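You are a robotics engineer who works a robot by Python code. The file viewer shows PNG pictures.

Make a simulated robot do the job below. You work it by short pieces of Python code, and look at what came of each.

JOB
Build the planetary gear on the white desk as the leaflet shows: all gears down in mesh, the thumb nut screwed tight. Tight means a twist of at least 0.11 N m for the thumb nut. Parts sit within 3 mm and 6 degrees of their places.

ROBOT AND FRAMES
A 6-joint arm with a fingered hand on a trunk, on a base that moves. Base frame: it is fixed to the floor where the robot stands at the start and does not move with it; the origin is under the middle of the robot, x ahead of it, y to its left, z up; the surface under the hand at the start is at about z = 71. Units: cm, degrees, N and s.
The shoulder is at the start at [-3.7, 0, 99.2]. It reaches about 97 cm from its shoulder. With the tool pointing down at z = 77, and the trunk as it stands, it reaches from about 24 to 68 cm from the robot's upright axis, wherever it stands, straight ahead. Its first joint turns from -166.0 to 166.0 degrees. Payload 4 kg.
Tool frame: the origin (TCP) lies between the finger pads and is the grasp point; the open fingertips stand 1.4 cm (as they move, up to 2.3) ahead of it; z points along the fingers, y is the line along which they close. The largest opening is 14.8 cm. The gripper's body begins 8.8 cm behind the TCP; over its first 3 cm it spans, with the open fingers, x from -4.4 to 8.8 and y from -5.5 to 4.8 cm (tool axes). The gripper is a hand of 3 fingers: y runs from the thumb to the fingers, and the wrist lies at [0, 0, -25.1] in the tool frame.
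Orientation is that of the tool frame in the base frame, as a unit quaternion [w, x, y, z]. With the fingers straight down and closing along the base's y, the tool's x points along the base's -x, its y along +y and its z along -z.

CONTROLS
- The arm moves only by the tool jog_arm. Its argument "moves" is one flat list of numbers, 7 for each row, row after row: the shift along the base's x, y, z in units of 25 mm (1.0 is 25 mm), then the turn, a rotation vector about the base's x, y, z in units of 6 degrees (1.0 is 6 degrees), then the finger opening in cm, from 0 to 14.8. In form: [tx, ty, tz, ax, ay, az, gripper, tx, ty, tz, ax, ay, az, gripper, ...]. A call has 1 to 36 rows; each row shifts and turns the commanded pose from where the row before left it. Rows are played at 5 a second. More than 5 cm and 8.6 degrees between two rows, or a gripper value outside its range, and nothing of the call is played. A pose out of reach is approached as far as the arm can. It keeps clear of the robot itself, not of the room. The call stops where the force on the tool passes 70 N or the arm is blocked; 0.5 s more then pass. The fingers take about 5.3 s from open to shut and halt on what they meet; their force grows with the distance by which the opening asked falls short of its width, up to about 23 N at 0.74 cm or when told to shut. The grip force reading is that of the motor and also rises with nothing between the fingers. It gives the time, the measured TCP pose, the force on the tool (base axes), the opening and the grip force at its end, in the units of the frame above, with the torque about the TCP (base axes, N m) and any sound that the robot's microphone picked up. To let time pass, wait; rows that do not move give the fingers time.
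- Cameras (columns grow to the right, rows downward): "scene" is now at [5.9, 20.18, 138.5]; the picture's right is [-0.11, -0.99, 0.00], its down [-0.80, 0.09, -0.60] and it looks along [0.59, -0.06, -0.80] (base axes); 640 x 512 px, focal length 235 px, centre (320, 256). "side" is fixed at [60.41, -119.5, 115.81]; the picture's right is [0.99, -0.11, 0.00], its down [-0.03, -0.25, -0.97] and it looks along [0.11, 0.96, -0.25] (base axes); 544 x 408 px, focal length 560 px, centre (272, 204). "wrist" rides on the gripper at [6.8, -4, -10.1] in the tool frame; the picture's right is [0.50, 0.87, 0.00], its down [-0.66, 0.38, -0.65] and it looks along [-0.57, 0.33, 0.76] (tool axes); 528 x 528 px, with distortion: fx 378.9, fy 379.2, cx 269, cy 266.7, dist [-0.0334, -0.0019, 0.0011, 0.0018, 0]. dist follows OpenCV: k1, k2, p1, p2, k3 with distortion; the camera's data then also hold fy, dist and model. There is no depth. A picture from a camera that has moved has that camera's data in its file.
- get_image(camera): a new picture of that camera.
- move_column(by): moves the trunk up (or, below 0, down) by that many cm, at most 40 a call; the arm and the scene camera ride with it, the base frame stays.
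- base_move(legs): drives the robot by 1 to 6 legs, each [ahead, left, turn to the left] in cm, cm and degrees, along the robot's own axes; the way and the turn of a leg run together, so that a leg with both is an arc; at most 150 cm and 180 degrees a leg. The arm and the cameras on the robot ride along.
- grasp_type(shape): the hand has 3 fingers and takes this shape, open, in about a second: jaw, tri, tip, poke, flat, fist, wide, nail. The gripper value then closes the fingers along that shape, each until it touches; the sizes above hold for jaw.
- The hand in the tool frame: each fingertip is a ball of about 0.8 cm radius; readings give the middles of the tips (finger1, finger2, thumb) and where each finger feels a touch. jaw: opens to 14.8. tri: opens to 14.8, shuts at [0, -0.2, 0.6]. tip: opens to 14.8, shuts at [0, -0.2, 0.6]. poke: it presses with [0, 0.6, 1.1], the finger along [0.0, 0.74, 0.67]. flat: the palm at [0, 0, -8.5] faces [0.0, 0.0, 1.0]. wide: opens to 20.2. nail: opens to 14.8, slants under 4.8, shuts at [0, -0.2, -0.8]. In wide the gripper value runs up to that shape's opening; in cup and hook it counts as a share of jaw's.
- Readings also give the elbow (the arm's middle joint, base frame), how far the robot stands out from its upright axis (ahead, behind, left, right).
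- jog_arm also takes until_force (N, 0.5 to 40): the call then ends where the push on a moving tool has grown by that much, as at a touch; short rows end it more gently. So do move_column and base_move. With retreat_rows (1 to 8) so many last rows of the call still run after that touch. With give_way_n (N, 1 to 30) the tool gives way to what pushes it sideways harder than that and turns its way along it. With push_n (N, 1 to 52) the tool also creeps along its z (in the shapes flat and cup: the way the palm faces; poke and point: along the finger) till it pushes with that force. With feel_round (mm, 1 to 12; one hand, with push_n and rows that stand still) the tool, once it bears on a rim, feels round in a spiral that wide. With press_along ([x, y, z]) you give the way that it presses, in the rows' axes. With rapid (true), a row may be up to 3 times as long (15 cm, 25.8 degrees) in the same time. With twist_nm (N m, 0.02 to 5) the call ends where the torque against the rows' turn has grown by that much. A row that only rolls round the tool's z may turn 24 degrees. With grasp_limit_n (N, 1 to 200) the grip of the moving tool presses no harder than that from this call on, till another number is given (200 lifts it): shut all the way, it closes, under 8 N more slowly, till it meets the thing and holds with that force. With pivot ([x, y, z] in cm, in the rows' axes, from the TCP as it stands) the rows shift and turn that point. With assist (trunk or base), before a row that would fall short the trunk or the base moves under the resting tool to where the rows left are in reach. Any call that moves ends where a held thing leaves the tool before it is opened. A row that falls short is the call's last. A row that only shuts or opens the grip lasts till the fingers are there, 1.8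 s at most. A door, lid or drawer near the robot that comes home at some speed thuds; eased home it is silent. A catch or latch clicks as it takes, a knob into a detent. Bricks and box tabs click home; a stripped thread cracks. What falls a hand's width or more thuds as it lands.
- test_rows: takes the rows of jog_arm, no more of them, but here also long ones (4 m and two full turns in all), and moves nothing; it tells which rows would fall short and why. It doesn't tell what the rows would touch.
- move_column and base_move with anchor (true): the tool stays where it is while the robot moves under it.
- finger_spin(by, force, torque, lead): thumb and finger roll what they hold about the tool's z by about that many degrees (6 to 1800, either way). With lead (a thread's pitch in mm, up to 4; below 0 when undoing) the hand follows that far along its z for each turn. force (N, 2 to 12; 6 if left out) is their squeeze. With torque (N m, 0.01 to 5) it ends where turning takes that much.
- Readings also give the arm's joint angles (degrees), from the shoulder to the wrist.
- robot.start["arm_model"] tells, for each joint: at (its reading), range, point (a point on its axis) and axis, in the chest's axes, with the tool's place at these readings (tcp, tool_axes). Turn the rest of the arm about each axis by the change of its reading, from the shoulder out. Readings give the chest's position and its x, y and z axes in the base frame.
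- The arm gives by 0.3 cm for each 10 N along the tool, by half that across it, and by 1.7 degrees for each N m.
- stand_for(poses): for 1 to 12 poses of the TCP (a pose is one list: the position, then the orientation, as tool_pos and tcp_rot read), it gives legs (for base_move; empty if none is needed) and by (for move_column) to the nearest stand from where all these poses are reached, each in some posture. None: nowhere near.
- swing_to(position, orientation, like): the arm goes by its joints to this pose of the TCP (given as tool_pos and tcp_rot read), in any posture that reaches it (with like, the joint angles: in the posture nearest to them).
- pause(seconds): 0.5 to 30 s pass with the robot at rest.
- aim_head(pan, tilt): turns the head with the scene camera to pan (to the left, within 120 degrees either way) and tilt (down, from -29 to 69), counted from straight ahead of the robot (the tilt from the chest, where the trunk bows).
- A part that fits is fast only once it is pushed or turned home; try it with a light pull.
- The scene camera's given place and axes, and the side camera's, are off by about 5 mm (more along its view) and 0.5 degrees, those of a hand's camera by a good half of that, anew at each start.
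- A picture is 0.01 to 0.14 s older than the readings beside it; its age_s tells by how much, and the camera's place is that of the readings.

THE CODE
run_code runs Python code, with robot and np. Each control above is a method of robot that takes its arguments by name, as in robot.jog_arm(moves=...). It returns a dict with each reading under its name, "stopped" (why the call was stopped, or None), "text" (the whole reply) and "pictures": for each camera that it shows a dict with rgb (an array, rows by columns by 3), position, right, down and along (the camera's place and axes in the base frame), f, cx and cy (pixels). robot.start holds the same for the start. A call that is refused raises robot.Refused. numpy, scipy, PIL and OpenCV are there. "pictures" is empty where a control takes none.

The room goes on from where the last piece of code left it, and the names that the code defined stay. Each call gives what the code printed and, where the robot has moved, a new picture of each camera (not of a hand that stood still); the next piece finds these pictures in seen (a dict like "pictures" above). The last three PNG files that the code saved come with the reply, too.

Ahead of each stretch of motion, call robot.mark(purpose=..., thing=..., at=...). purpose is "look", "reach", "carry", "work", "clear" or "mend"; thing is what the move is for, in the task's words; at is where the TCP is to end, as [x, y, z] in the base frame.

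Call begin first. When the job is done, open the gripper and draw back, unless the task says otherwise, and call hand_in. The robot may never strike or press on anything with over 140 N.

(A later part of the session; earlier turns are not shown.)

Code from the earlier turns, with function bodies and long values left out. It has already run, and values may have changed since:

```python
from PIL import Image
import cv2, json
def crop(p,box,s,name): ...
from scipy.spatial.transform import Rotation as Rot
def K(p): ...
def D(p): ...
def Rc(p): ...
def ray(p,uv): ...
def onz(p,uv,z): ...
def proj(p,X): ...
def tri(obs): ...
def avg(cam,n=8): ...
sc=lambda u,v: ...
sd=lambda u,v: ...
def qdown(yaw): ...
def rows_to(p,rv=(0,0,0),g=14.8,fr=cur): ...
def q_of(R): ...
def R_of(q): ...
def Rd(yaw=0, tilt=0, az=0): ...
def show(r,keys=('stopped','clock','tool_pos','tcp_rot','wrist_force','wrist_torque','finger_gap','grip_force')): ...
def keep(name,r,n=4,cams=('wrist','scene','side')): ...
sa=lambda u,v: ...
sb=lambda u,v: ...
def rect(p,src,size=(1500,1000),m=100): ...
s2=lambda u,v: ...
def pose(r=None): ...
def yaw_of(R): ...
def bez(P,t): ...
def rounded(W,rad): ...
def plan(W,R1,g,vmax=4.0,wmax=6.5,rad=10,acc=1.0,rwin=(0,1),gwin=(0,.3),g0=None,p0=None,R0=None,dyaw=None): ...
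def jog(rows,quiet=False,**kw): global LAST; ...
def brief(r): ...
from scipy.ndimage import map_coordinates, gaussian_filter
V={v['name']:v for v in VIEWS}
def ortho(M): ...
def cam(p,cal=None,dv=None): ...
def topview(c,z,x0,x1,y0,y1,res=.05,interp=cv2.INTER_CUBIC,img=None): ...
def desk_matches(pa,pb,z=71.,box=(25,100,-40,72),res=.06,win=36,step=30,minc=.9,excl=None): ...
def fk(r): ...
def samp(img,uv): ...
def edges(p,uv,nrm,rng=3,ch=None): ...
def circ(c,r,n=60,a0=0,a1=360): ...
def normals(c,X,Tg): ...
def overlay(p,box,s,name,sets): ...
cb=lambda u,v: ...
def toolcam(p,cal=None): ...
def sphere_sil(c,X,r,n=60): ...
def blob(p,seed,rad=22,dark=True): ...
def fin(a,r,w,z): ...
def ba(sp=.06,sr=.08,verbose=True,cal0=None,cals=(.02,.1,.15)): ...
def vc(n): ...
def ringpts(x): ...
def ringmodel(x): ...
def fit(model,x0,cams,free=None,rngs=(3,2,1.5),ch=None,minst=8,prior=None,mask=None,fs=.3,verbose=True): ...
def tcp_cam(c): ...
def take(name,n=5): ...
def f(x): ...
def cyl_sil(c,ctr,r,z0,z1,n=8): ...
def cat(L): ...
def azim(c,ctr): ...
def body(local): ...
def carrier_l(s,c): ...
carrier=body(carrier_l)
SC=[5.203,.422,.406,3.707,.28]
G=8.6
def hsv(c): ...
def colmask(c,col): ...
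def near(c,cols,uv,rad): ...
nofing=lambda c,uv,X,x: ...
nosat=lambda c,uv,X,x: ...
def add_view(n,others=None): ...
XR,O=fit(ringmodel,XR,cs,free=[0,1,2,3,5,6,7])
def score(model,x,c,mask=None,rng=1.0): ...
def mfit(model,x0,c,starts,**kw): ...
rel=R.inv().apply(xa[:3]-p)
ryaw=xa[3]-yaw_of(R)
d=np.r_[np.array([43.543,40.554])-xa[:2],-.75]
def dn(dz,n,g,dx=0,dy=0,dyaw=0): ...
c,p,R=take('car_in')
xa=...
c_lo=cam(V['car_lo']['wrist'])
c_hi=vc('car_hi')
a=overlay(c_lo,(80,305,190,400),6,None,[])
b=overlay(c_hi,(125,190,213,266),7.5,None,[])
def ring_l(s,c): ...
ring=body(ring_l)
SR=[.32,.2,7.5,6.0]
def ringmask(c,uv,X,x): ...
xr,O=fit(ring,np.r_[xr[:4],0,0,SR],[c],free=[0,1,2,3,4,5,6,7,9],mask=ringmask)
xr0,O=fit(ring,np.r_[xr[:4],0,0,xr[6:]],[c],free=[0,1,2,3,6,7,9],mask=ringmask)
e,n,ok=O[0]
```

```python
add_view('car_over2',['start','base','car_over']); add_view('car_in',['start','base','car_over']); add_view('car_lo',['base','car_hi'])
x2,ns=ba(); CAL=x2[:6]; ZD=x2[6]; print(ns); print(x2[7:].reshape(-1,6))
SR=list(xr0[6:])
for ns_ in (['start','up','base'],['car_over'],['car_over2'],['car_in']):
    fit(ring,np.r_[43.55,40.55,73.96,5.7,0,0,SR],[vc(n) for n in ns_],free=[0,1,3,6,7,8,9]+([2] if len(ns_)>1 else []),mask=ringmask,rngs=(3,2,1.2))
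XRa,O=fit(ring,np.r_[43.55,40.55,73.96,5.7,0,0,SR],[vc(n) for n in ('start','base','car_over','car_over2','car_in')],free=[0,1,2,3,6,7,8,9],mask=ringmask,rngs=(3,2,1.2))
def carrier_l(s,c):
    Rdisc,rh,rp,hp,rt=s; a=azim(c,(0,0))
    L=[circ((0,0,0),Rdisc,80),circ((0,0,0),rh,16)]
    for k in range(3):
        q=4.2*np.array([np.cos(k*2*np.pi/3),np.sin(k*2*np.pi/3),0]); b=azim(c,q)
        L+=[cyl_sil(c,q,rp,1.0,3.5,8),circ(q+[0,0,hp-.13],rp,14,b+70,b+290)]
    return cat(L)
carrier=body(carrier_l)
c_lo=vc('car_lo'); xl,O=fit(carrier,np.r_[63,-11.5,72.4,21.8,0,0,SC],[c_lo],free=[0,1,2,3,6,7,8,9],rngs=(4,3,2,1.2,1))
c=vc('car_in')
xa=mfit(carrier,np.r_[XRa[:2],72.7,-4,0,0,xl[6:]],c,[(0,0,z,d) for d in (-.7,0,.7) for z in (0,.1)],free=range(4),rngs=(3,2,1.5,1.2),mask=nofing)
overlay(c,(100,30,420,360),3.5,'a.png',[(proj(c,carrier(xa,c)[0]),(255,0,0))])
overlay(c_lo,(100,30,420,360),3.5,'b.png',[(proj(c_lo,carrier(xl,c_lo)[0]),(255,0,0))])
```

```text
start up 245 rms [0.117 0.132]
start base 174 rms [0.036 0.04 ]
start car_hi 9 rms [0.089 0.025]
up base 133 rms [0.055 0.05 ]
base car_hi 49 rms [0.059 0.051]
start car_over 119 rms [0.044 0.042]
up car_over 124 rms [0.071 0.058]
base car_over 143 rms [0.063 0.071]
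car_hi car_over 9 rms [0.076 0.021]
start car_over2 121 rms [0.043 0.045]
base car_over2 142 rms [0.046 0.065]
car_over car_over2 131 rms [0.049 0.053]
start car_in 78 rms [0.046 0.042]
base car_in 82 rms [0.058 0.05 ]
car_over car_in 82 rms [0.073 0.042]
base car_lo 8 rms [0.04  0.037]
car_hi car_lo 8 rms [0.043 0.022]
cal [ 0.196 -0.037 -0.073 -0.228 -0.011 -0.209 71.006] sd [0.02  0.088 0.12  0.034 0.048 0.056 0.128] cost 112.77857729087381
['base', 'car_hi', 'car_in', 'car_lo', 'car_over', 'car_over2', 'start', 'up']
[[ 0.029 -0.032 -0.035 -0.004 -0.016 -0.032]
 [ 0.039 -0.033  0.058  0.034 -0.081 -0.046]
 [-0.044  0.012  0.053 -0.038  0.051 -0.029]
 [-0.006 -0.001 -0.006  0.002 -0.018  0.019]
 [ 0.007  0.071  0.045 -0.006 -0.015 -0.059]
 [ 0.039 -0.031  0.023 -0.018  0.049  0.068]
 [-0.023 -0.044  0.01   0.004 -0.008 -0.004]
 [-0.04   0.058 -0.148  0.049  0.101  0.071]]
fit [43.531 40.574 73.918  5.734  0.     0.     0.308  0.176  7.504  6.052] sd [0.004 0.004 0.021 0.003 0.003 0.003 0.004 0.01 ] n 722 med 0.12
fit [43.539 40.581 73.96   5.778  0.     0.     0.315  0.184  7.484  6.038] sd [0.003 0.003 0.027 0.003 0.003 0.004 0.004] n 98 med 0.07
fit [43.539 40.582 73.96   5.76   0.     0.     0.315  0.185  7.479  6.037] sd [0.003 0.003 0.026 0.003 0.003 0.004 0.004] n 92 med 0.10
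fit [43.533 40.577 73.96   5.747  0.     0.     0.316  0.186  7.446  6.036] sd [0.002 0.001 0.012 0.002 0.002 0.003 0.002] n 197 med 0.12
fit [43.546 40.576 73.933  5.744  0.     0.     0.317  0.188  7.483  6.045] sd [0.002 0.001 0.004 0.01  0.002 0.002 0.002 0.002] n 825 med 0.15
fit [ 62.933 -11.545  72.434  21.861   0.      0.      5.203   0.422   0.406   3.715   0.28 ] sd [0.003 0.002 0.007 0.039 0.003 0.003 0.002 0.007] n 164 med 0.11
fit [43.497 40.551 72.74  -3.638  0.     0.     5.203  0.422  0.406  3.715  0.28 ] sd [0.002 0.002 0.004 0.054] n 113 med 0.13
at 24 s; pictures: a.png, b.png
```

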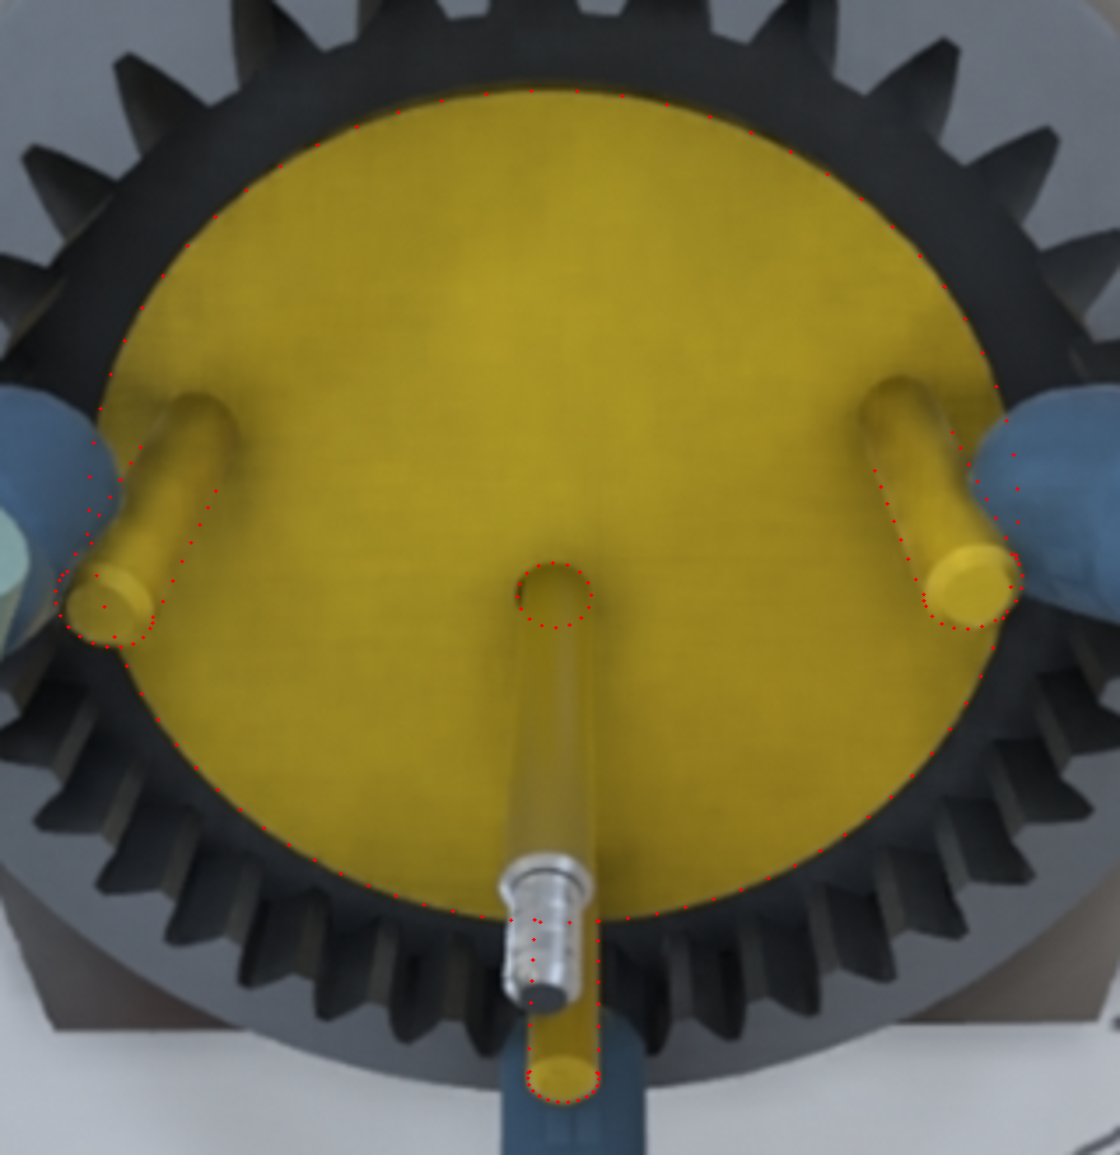

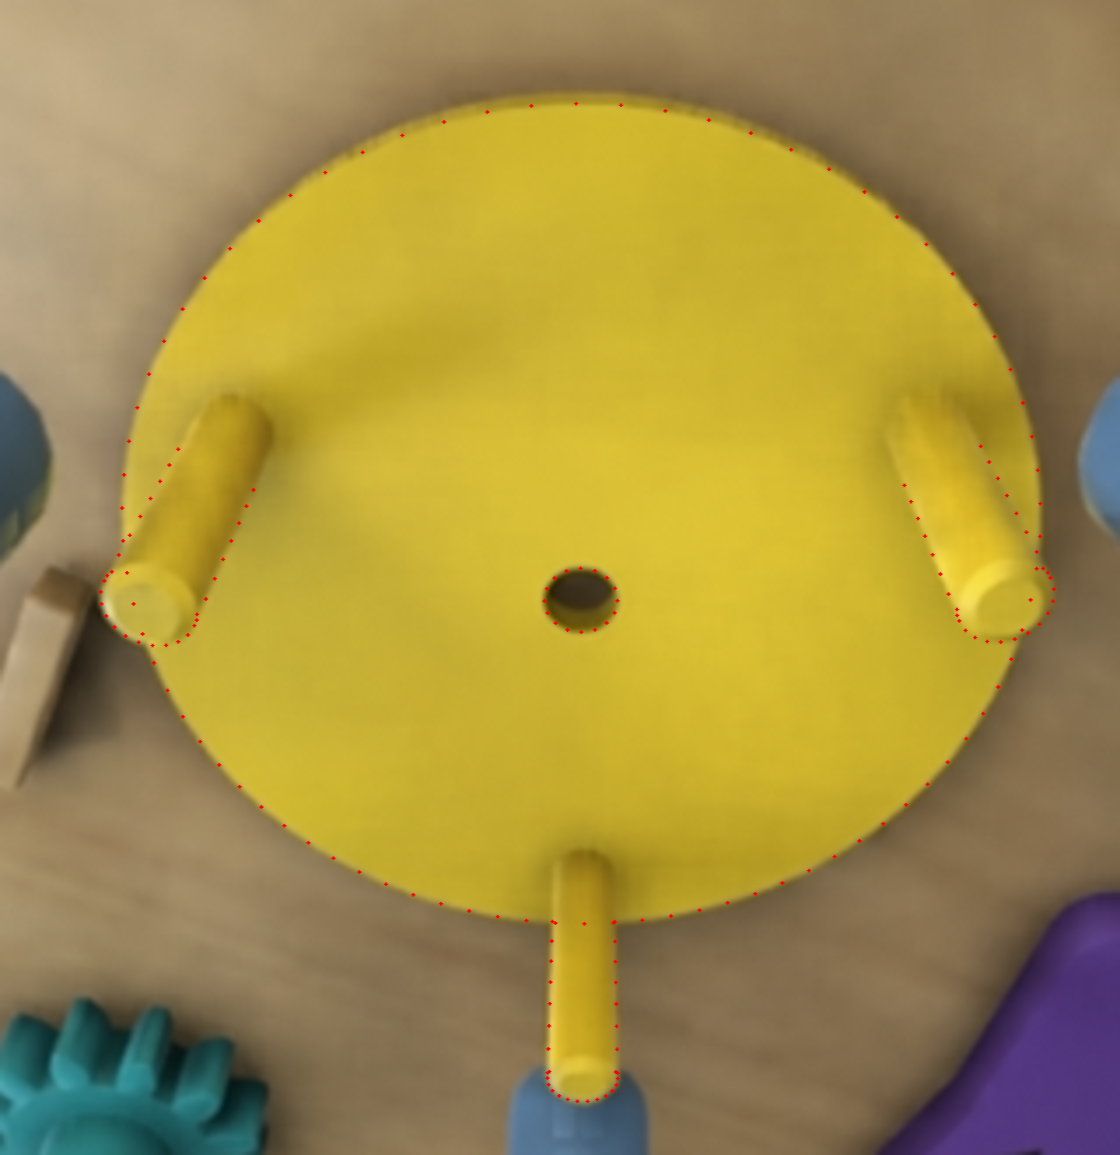

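```python
SR=[.317,.187,7.46,6.04]; XRING=np.r_[43.537,40.578,73.955,5.75,0,0,SR]
def tooth_profile(rtip,b):
    rb=2.1*np.cos(np.radians(20)); inv=lambda a:np.tan(a)-a
    rs=np.array([1.7,1.85,2.0,2.12,2.24,rtip-.08,rtip])
    ha=np.pi/24-b/2.1+inv(np.radians(20))-inv(np.arccos(np.minimum(1,rb/rs)))
    return rs,ha
def gear_outline(rtip,b):
    rs,ha=tooth_profile(rtip,b); r=np.r_[rs,rtip,rs[::-1],1.66]; a=np.r_[-ha,0,ha[::-1],np.pi/12]
    A=(a[None]+np.arange(12)[:,None]*np.pi/6).ravel(); Rr=np.tile(r,12)
    return np.c_[Rr*np.cos(A),Rr*np.sin(A),0*A]
def gear_l(s,c):
    rtip,b,h,rhub,H,rbore=s[:6]
    o=gear_outline(rtip,b); t=np.roll(o,-1,0)-np.roll(o,1,0); t/=np.linalg.norm(t,axis=1)[:,None]
    up=np.tile([0,0,1.],(len(o),1))
    return cat([circ((0,0,H),rbore,20),circ((0,0,H),rhub,36),cyl_sil(c,(0,0),rhub,h+.3,H-.15,6),(o,t),(o+[0,0,h],t),(o+[0,0,h*.33],up),(o+[0,0,h*.67],up)])
gear=body(gear_l)
def Rb_of(x): return (Rot.from_rotvec([x[4],x[5],0],degrees=True)*Rot.from_euler('z',x[3],degrees=True)).as_matrix()
def render(c,x,prisms,S=4):
    m=np.zeros((c['rgb'].shape[0]*S,c['rgb'].shape[1]*S),np.uint8); Rb=Rb_of(x)
    for o,z0,z1 in prisms:
        a,b=[np.round(((proj(c,(o+[0,0,z])@Rb.T+x[:3])+.5)*S-.5)*16).astype(np.int32) for z in (z0,z1)]
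        cv2.fillPoly(m,[a],1,shift=4); cv2.fillPoly(m,[b],1,shift=4)
        for i in range(len(o)): cv2.fillConvexPoly(m,np.array([a[i-1],a[i],b[i],b[i-1]]),1,shift=4)
    return m
def on_sil(c,m,uv,n,S=4,d=.6,far=2.5):
    g=lambda k:map_coordinates(m,[((uv+k*n)[:,1]+.5)*S-.5,((uv+k*n)[:,0]+.5)*S-.5],order=0,mode='nearest')>0
    t=np.c_[n[:,1],-n[:,0]]
    def gt(k,l): q=uv+k*n+l*t; return map_coordinates(m,[(q[:,1]+.5)*S-.5,(q[:,0]+.5)*S-.5],order=0,mode='nearest')>0
    side=lambda s:(~g(s*d))&(~g(s*far))&g(-s*d)&(~gt(s*1.0,1))&(~gt(s*1.0,-1))
    return side(1)|side(-1)
def gearmask(c,uv,X,x):
    s=x[6:]; m=render(c,x,[(gear_outline(s[0],s[1]),0,s[2]),(circ((0,0,0),s[3],36)[0],0,s[4])])
    n=normals(c,*gear(x,c))[1]; ok=on_sil(c,m,uv,n); ok[:56]=True
    return ok&~near(c,['blue'],uv,3.5)
c_lo=vc('car_lo'); c_hi=vc('car_hi')
Bt,e=tri([(c_lo,(80+266/6-.5,305+455/6-.5)),(c_hi,(125+297/7.5-.5,190+416/7.5-.5))]); print(Bt,e)
SG=[2.42,.02,1.1,1.0,2.7,.42]
res=[]
for ph in range(0,30,4):
    x,O=fit(gear,np.r_[Bt-[0,0,2.7],ph,0,0,SG],[c_lo,c_hi],free=[3],mask=gearmask,rngs=(3,2),verbose=False)
    res.append((score(gear,x,c_hi,gearmask,2)+score(gear,x,c_lo,gearmask,2),x))
print([(round(a),round(b[3],1)) for a,b in res])
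xB,O=fit(gear,max(res,key=lambda t:t[0])[1],[c_lo,c_hi],free=[0,1,2,3,6,7,8,9,10,11],mask=gearmask,rngs=(3,2,1.5,1.2))
a=overlay(c_lo,(80,305,190,400),6,None,[(proj(c_lo,gear(xB,c_lo)[0])[O[0][2]],(255,0,0))]); b=overlay(c_hi,(125,190,213,266),7.5,None,[(proj(c_hi,gear(xB,c_hi)[0])[O[1][2]],(255,0,0))])
Image.fromarray(np.hstack([a,b])).save('a.png')
```

```text
[ 74.715 -15.02   74.478] [array([0.4, 0.1]), array([-0.3, -0.1])]
[(86, np.float64(-2.6)), (86, np.float64(0.1)), (78, np.float64(2.3)), (67, np.float64(12.7)), (88, np.float64(22.0)), (87, np.float64(22.6)), (88, np.float64(22.9)), (90, np.float64(27.4))]
fit [ 74.739 -15.013  71.902  26.653   0.      0.      2.361   0.045   1.152   0.995   2.577   0.402] sd [0.01  0.002 0.009 0.067 0.004 0.003 0.007 0.004 0.006 0.005] n 365 med 0.20
at 24 s; pictures: a.png
```

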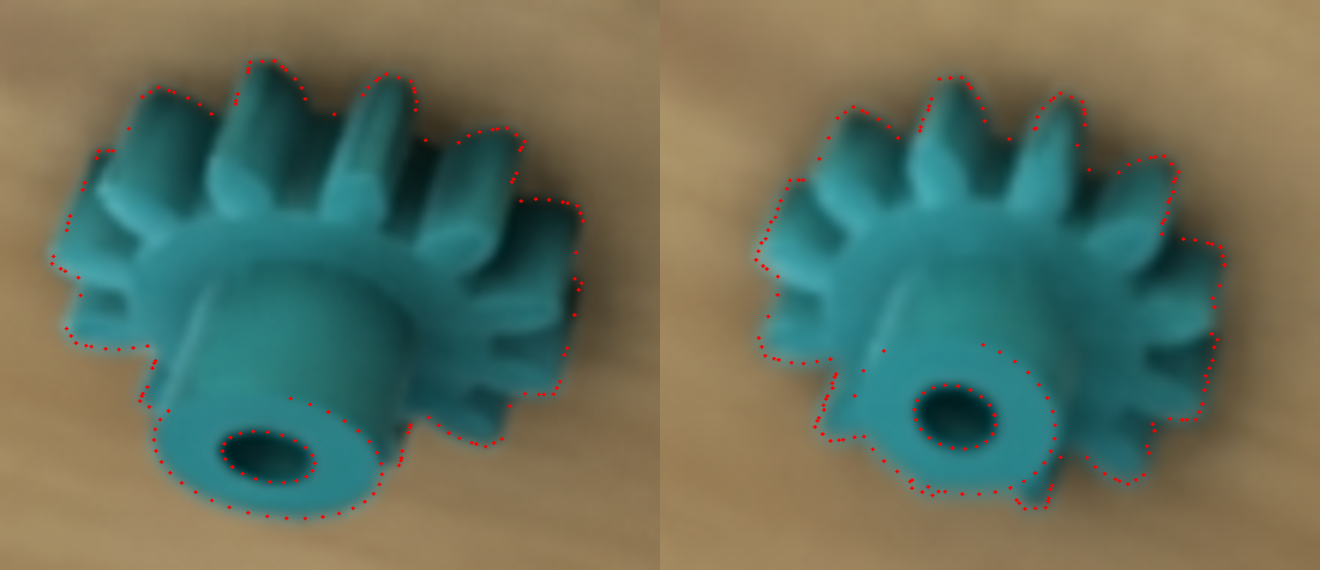

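```python
SG=list(xB[6:])
robot.mark(purpose='clear',thing='yellow carrier with three pins',at=[43.7,40.7,85])
rows,Pn=plan([p+[0,0,9.2]],R,10.2,vmax=3,acc=.7,p0=p,R0=R)
r=jog(np.vstack([[0,0,0,0,0,0,10.2],rows]))
c,p,R=take('car_rel')
def ringteeth(c,uv,X,x):
    ok=nosat(c,uv,X,x); ok[180:]=False; return ok
def loc_ring(c,x0=None,mask=None):
    x=(XRING if x0 is None else x0).copy()
    x,O=fit(ring,x,[c],free=[0,1,2,3],mask=mask or ringmask,rngs=(4,3,2),verbose=False)
    x,O=fit(ring,x,[c],free=[0,1,2,3],mask=mask or ringteeth,rngs=(1.5,1.2)); return x
xr=loc_ring(c)
xa=mfit(carrier,np.r_[xr[:3]-[0,0,1.2],-3.6,0,0,xl[6:]],c,[(0,0,0,d) for d in (-2,0,2)],free=range(4),rngs=(3,2,1.5,1.2),mask=nofing)
print(xr[:3]-xa[:3])
overlay(c,(110,0,420,280),3.5,'a.png',[(proj(c,carrier(xa,c)[0]),(255,0,0))])
```

```text
clock: 26.9 | tool_pos: [43.52, 40.72, 85.07] | tcp_rot: [-0.001, 0.299, 0.954, 0.001] | wrist_force: [-0.3, -0.7, 0.4] | wrist_torque: [-0.01, 0.01, -0.03] | finger_gap: 10.24 | grip_force: 0.0 | fingertips: [[5.17, 2.87, 0.57], [-5.07, 2.96, 0.65], [0.02, -5.89, 0.56]] | joint angles: [-61.2, 42.6, 0.0, 106.6, -10.1, 28.4, 6.5] | joints allow a turn about the tool's z of: [160.0, -180.0]
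car_rel tcp by cam [43.515 40.808 85.094] yaw -34.77 z axis [-0.002  0.002 -1.   ]
fit [43.452 40.568 74.051  5.72   0.     0.     0.317  0.187  7.46   6.04 ] sd [0.003 0.002 0.009 0.016] n 160 med 0.07
fit [43.384 40.543 72.896 -3.848  0.     0.     5.203  0.422  0.406  3.715  0.28 ] sd [0.003 0.002 0.008 0.061] n 164 med 0.12
[0.068 0.025 1.154]
at 27 s; pictures: scene, wrist, side, a.png
```

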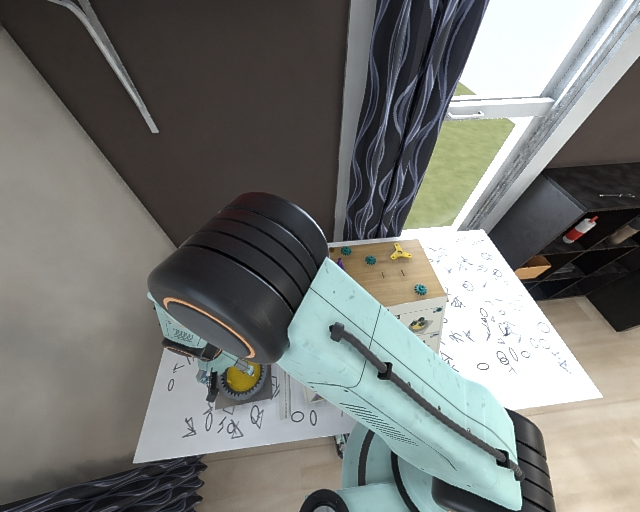

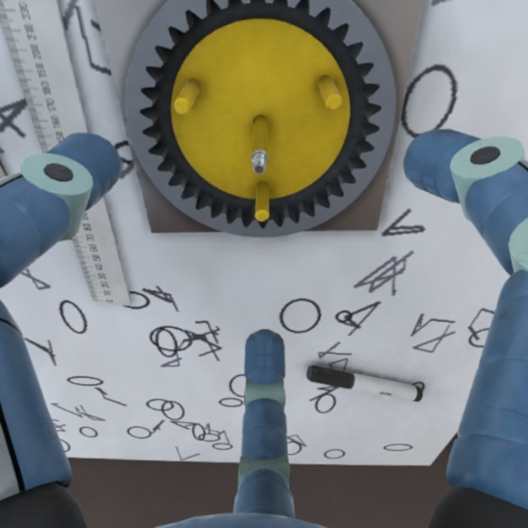

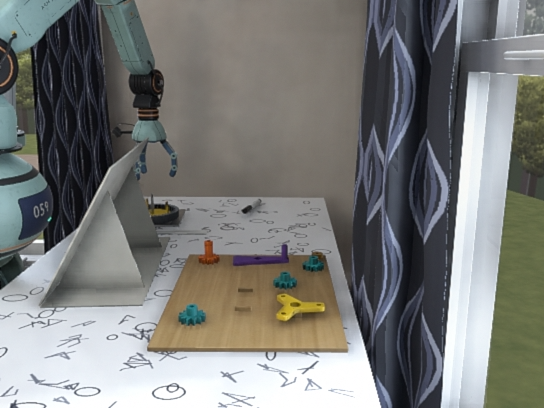

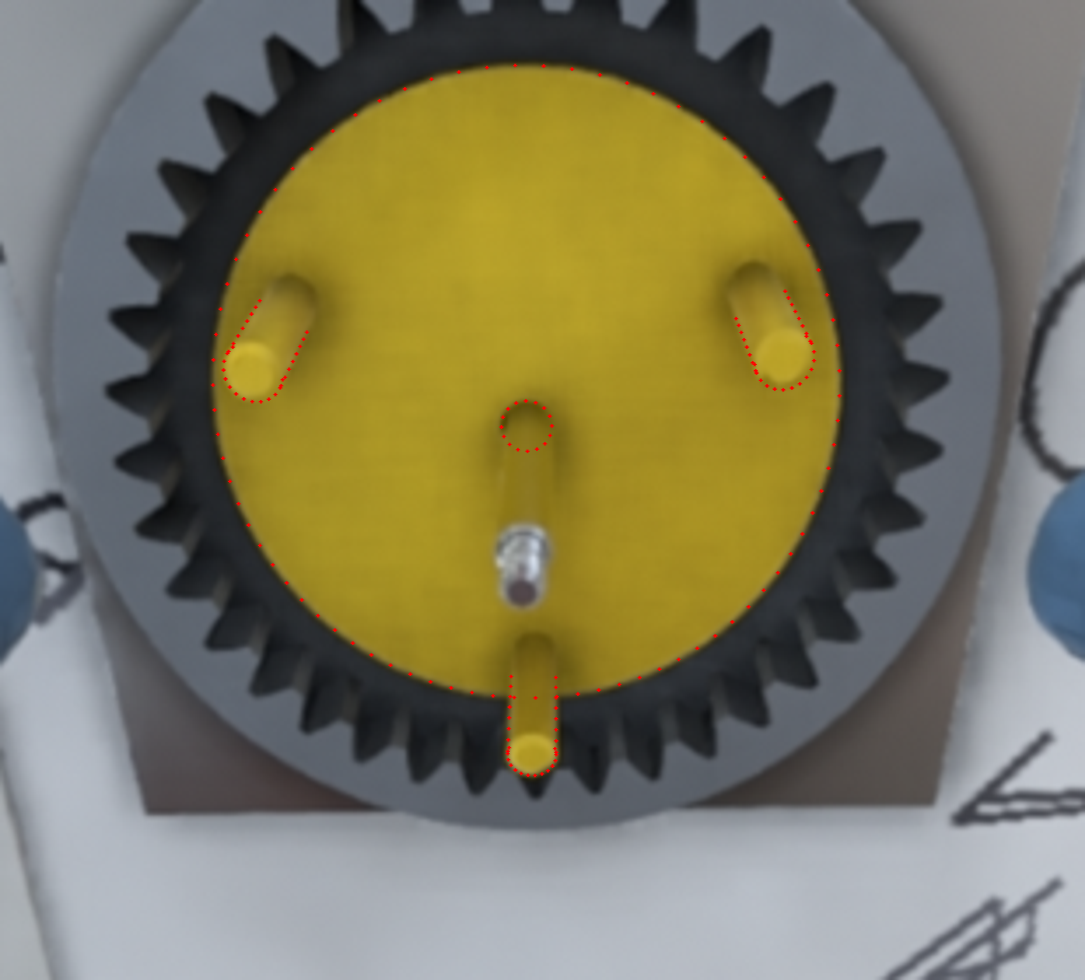

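```python
robot.mark(purpose='reach',thing='first planet gear',at=[74.74,-15.01,74.65])
rows,Pn=plan([(64,39,87),(74.74,-15.01,85),(74.74,-15.01,76.6)],Rd(-32),3.5,vmax=4.2,acc=.9,rad=[20,7],p0=p,R0=R)
print(len(rows),robot.test_rows(moves=list(rows.ravel()))['text'])
r=jog(rows); c,p,R=take('B_pre')
x=mfit(gear,xB,c,[(0,0,0,0)],free=range(4),mask=gearmask,rngs=(5,4,3,2,1.5))
overlay(c,(130,60,400,330),4,'a.png',[(proj(c,gear(x,c)[0])[gearmask(c,proj(c,gear(x,c)[0]),None,x)],(255,0,0))])
```

```text
24 every row is in reach
fingertips at the last pose, as now bent (base frame): [[72.1, -9.9, 75.9], [80.8, -15.3, 75.9], [71.8, -20.1, 75.9]]
clock: 32.1 | tool_pos: [74.82, -15.1, 76.52] | tcp_rot: [0.002, 0.276, 0.961, -0.002] | wrist_force: [-0.1, -0.3, 0.1] | wrist_torque: [0.02, -0.01, 0.01] | finger_gap: 3.44 | grip_force: 0.2 | fingertips: [[2.26, 1.25, 0.6], [-2.19, 1.17, 0.61], [0.08, -2.59, 0.59]] | joint angles: [6.8, 64.0, 0.0, 68.3, 0.6, 41.8, -73.4] | joints allow a turn about the tool's z of: [240.0, -100.0]
B_pre tcp by cam [ 74.815 -15.026  76.428] yaw -32.14 z axis [ 0.002 -0.006 -1.   ]
fit [ 74.699 -14.991  71.89   26.634   0.      0.      2.361   0.045   1.152   0.995   2.577   0.402] sd [0.007 0.002 0.012 0.053] n 163 med 0.25
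at 32 s; pictures: scene, wrist, side, a.png
```

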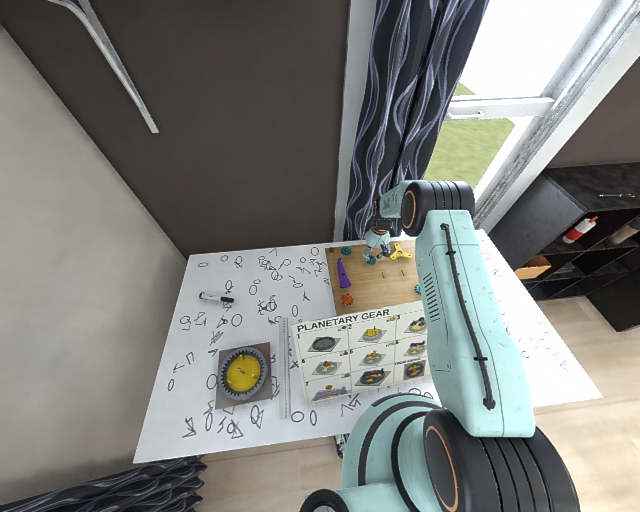

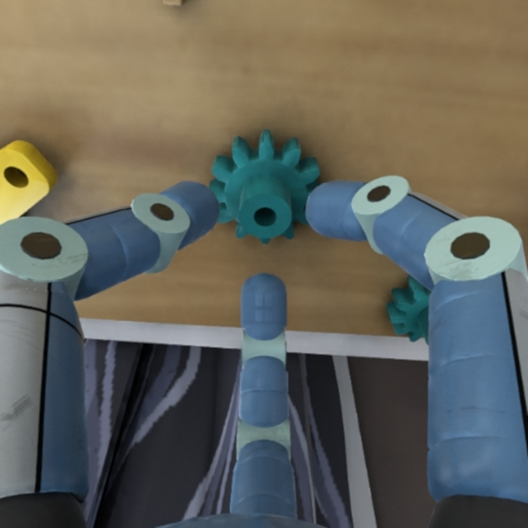

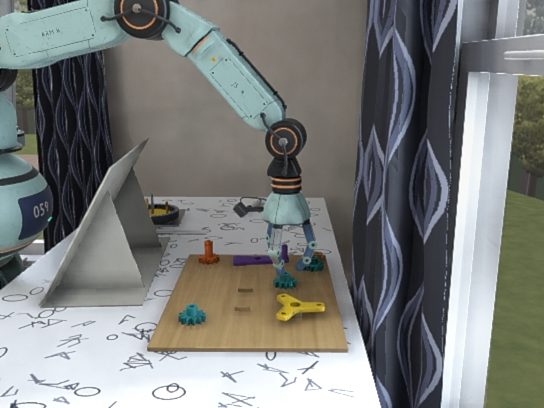

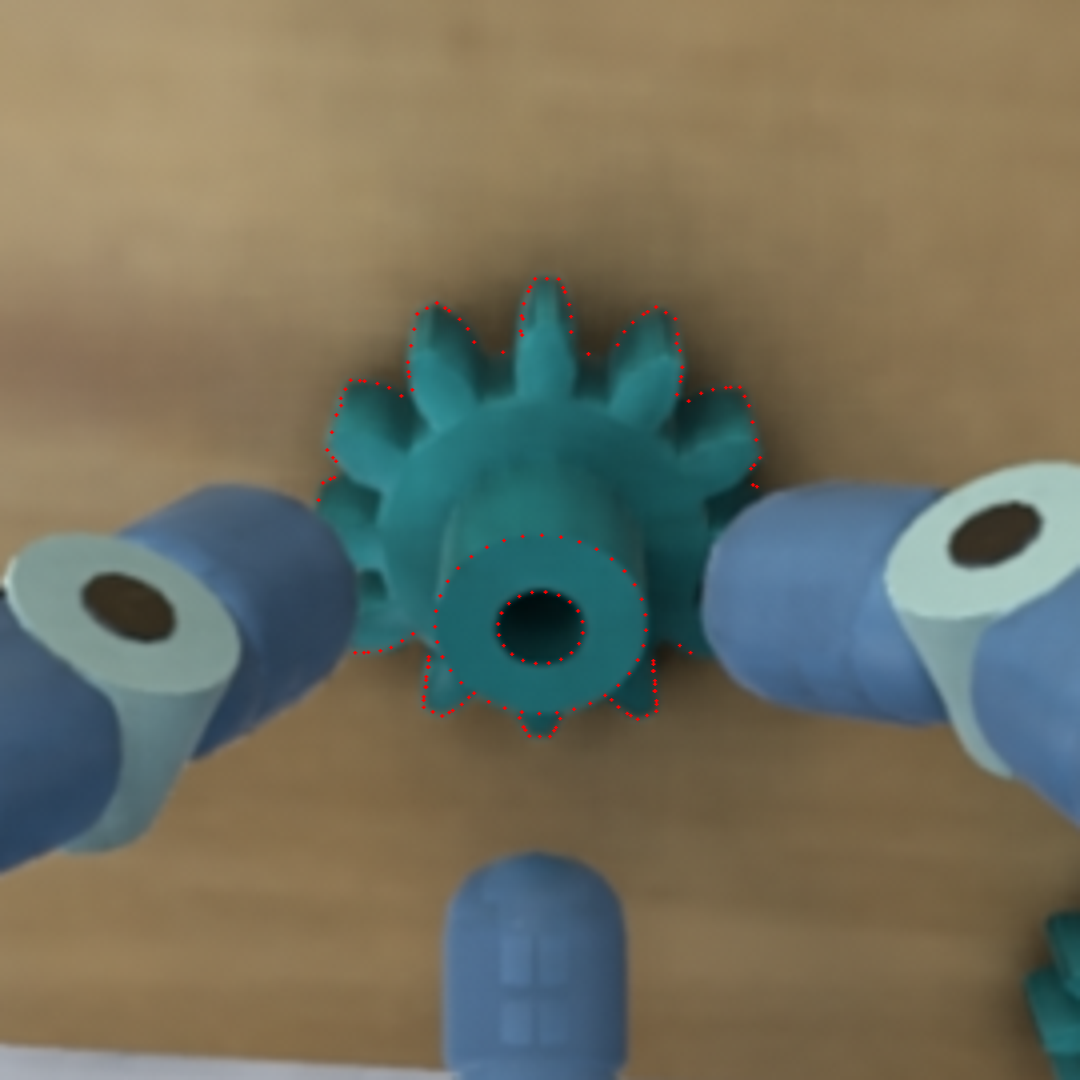

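```python
xpre=x.copy()
tgt=x[:3]+[0,0,2.75]
rows,Pn=plan([tgt],Rd(-32),3.5,vmax=1,acc=.5,p0=p,R0=R)
G=1.2
r=jog(np.vstack([rows,[[0,0,0,0,0,0,G]]*2]),grasp_limit_n=12); c,p,R=take('B_grip')
x=mfit(gear,x,c,[(0,0,0,0),(0,0,0,3),(0,0,0,-3)],free=range(6),mask=gearmask,rngs=(5,4,3,2,1.5))
print('in tool',R.inv().apply(x[:3]-p))
def showgear(c,x,name='a.png',box=(130,100,400,370),s=4,extra=[]):
    uv=proj(c,gear(x,c)[0]); overlay(c,box,s,name,[(uv[gearmask(c,uv,None,x)],(255,0,0))]+extra)
showgear(c,x)
```

```text
clock: 34.5 | tool_pos: [74.8, -15.1, 74.63] | tcp_rot: [0.002, 0.277, 0.961, 0.002] | wrist_force: [-0.5, 1.1, 0.4] | mean force: [0.32, 0.05, 0.1] | wrist_torque: [0.0, 0.0, -0.01] | finger_gap: 2.16 | grip_force: 12.1 | fingertips: [[1.38, 0.78, 0.35], [-1.1, 0.71, 0.42], [-0.03, -1.6, 0.47]] | touch: [[0.91, 0.4, 0.35], [-0.72, 0.31, 0.39], [-0.08, -1.13, 0.46]] | joint angles: [7.1, 66.2, 0.0, 67.0, 1.5, 40.9, -74.2] | joints allow a turn about the tool's z of: [240.0, -90.0]
B_grip tcp by cam [ 74.611 -15.026  74.663] yaw -32.06 z axis [ 0.005  0.003 -1.   ]
fit [ 74.512 -15.087  72.064  32.33    0.85   -1.285   2.361   0.045   1.152   0.995   2.577   0.402] sd [0.008 0.003 0.014 0.083 0.129 0.157] n 109 med 0.24
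in tool [ 0.06  -0.117  2.598]
at 34 s; pictures: scene, wrist, side, a.png
```

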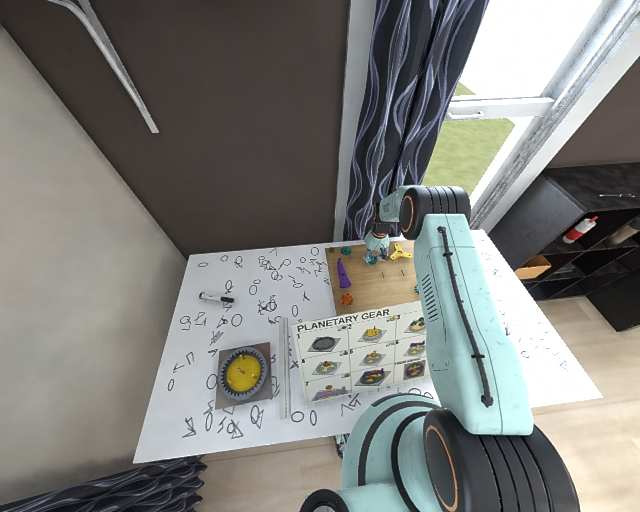

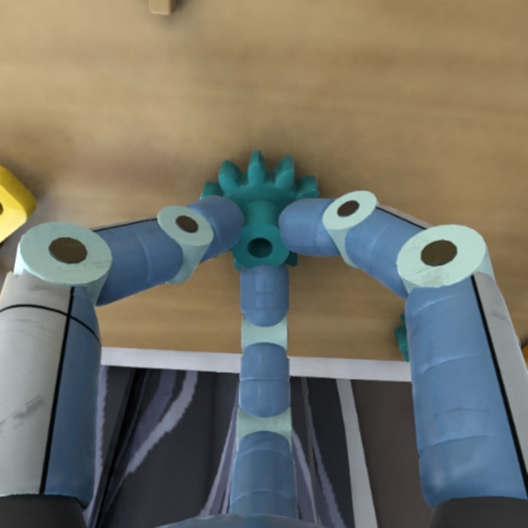

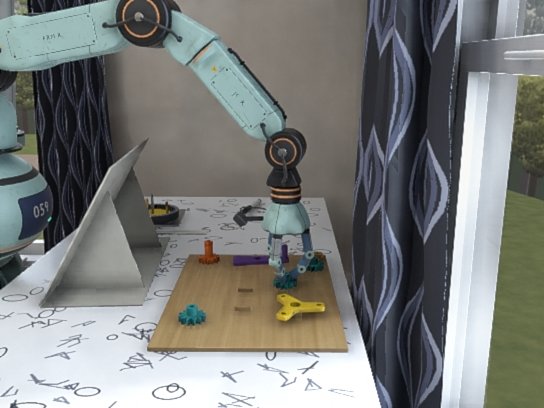

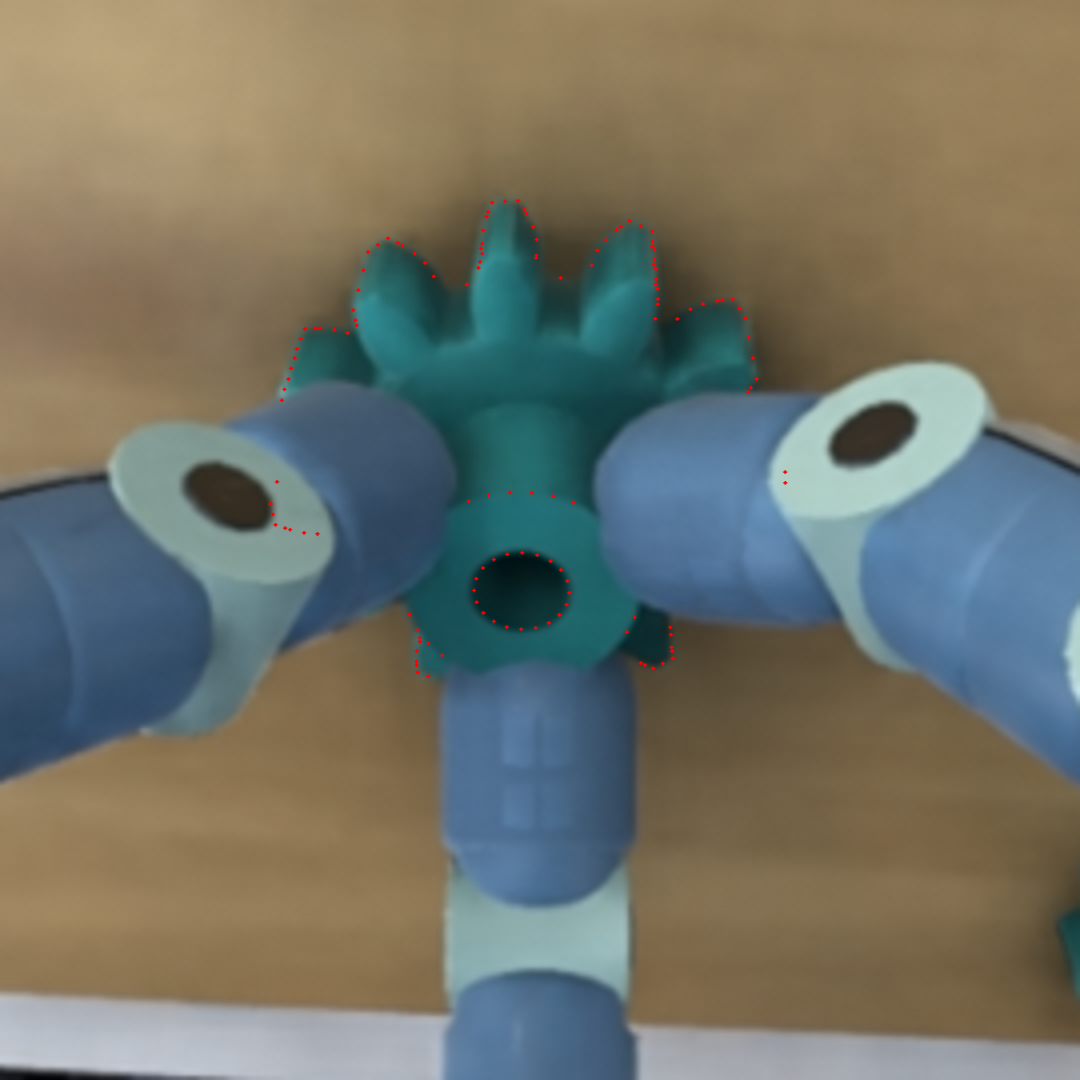

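```python
def held(x,p,R):
    return R.inv().apply(x[:3]-p),R.inv()*Rot.from_matrix(Rb_of(x))
def xfrom(H,p,R,shape):
    Rb=R*H[1]; z=Rb.apply([0,0,1]); ax=np.cross([0,0,1],z); t=np.degrees(ax/ (np.linalg.norm(ax)+1e-12)*np.arcsin(np.linalg.norm(ax)))
    yaw=(Rot.from_rotvec(t,degrees=True).inv()*Rb).as_rotvec(degrees=True)[2]
    return np.r_[p+R.apply(H[0]),yaw,t[:2],shape]
def tool_for(H,pos,yaw,k=1.):
    # tool pose that puts the held part at pos, upright, turned by yaw
    Rt=Rot.from_euler('z',yaw,degrees=True)*H[1].inv()
    R0=Rd(yaw_of(Rt)); Rt=Rot.from_rotvec((Rt*R0.inv()).as_rotvec()*k)*R0
    return np.array(pos)-Rt.apply(H[0]),Rt
def pin(xr,th): return xr[:3]+[4.2*np.cos(np.radians(th)),4.2*np.sin(np.radians(th)),-1.2]
H=held(x,p,R); TH=-3.82
pt,Rt=tool_for(H,pin(XRING,TH)+[0,0,3.72+1.0],30-5.1,.7)
robot.mark(purpose='carry',thing='first planet gear',at=list(pt-[0,0,4.72]))
rows,Pn=plan([(74.6,-15,84),(65,36,85),(pt[0],pt[1],84.5),pt],Rt,G,vmax=4,acc=.7,rad=[6,16,4],p0=p,R0=R,rwin=(.1,.9))
print(len(rows),pt,yaw_of(Rt))
r=jog(rows); c,p,R=take('B_over')
xr=loc_ring(c)
x=mfit(gear,xfrom(H,p,R,SG),c,[(0,0,0,0),(0,0,0,2),(0,0,0,-2)],free=range(6),mask=gearmask,rngs=(3,2,1.5))
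print('in tool',R.inv().apply(x[:3]-p),'pin - part',pin(xr,TH)-x[:3])
showgear(c,x,box=(60,0,470,370),s=3,extra=[(proj(c,ring(xr,c)[0]),(0,255,0)),(proj(c,carrier(np.r_[xr[:3]-[0,0,1.2],TH,0,0,SC],c)[0]),(0,0,255))])
```

```text
26 [47.882 40.368 80.071] -39.48499138554693
clock: 40.0 | tool_pos: [47.92, 40.31, 79.95] | tcp_rot: [-0.009, 0.336, 0.942, -0.003] | wrist_force: [0.0, -0.1, -0.3] | wrist_torque: [0.0, -0.02, 0.02] | finger_gap: 2.16 | grip_force: 12.1 | fingertips: [[1.26, 0.7, 0.5], [-1.24, 0.57, 0.29], [0.01, -1.65, 0.49]] | touch: [[0.84, 0.34, 0.43], [-0.84, 0.23, 0.4], [0.01, -1.09, 0.53]] | joint angles: [-56.3, 50.8, 0.0, 99.0, -8.4, 28.0, 4.6] | joints allow a turn about the tool's z of: [160.0, -170.0]
B_over tcp by cam [47.93  40.375 80.142] yaw -39.13 z axis [-0.018  0.001 -1.   ]
fit [43.502 40.612 74.041  5.734  0.     0.     0.317  0.187  7.46   6.04 ] sd [0.002 0.003 0.007 0.018] n 81 med 0.09
fit [47.746 40.297 77.541 25.136  1.148 -0.558  2.361  0.045  1.152  0.995  2.577  0.402] sd [0.008 0.004 0.015 0.08  0.14  0.173] n 116 med 0.32
in tool [ 0.056 -0.15   2.604] pin - part [-0.054  0.035 -4.7  ]
at 40 s; pictures: scene, wrist, side, a.png
```

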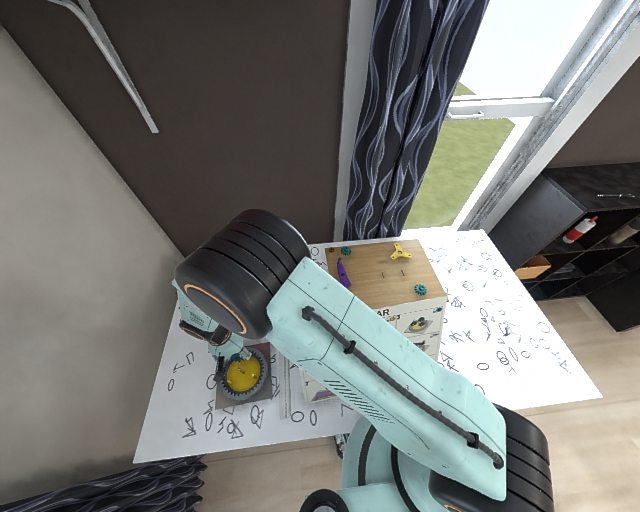

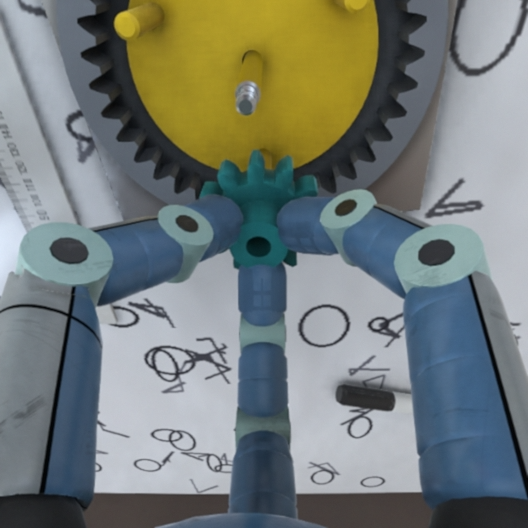

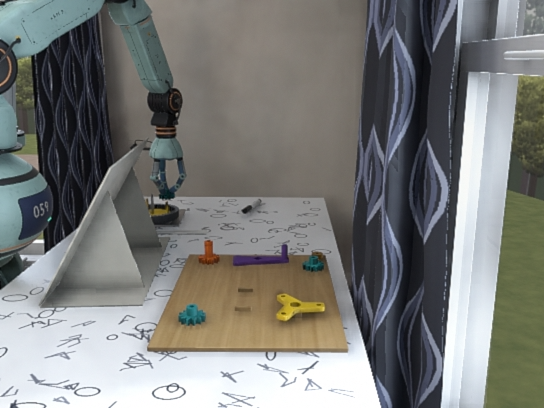

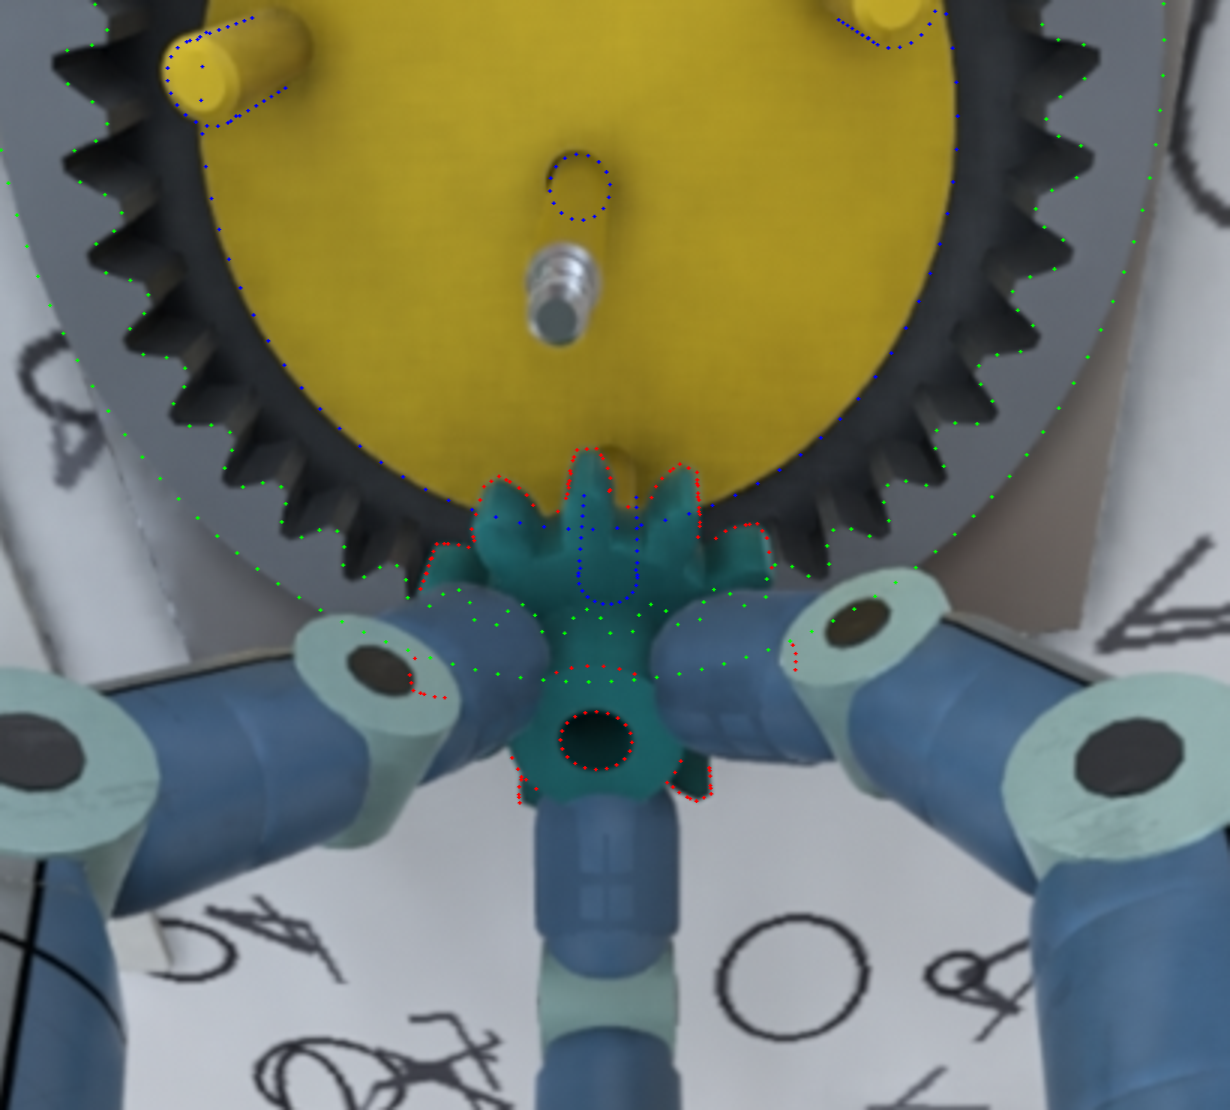

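```python
def step_to(pt,Rt,p,R,g,n=2):
    return [np.r_[(pt-p)/2.5/n,(Rt*R.inv()).as_rotvec(degrees=True)/6/n,g]]*n
H=held(x,p,R)
pt,Rt=tool_for(H,pin(xr,TH)+[-.03,-.015,3.72+.35],30-5.1,.8); print(pt-p,(Rt*R.inv()).as_rotvec(degrees=True))
r=jog(step_to(pt,Rt,p,R,G,3)+dn(.8,4,G)+dn(1.8,4,G)+dn(1.8,7,G),until_force=4)
c,p,R=take('B_in')
xr=loc_ring(c)
x=mfit(gear,xfrom(H,p,R,SG),c,[(0,0,0,0),(0,0,.2,2),(0,0,.2,-2)],free=range(6),mask=gearmask,rngs=(4,3,2,1.5))
print('in tool',R.inv().apply(x[:3]-p),'pin - part',pin(xr,TH)-x[:3])
showgear(c,x,box=(60,0,470,370),s=3,extra=[(proj(c,ring(xr,c)[0]),(0,255,0)),(proj(c,carrier(np.r_[xr[:3]-[0,0,1.2],TH,0,0,SC],c)[0]),(0,0,255))])
```

```text
[-0.072  0.062 -0.632] [-0.929  0.245 -0.236]
clock: 44.2 | tool_pos: [48.09, 40.31, 75.36] | tcp_rot: [-0.008, 0.34, 0.94, -0.012] | wrist_force: [-0.5, 0.3, 1.5] | wrist_torque: [0.0, -0.01, -0.02] | finger_gap: 2.09 | grip_force: 11.8 | fingertips: [[1.26, 0.7, 0.5], [-1.24, 0.57, 0.29], [0.01, -1.65, 0.49]] | touch: [[0.84, 0.35, 0.46], [-0.75, 0.07, 0.34], [-0.05, -1.18, 0.49]] | joint angles: [-56.1, 57.2, 0.0, 95.4, -10.0, 26.2, 6.6] | joints allow a turn about the tool's z of: [160.0, -180.0] | stopped in row 18: the force on the tool changed by as much as was asked; the commanded pose now lies on the row's line, as far along as the tool got
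B_in tcp by cam [48.111 40.359 75.325] yaw -39.63 z axis [-0.023 -0.018 -1.   ]
fit [43.636 40.525 73.913  5.796  0.     0.     0.317  0.187  7.46   6.04 ] sd [0.002 0.002 0.004 0.014] n 67 med 0.06
fit [47.895 40.22  72.723 25.158 -0.29  -0.256  2.361  0.045  1.152  0.995  2.577  0.402] sd [0.007 0.004 0.014 0.089 0.153 0.165] n 105 med 0.27
in tool [ 0.059 -0.17   2.608] pin - part [-0.068  0.026 -0.01 ]
at 44 s; pictures: scene, wrist, side, a.png
```

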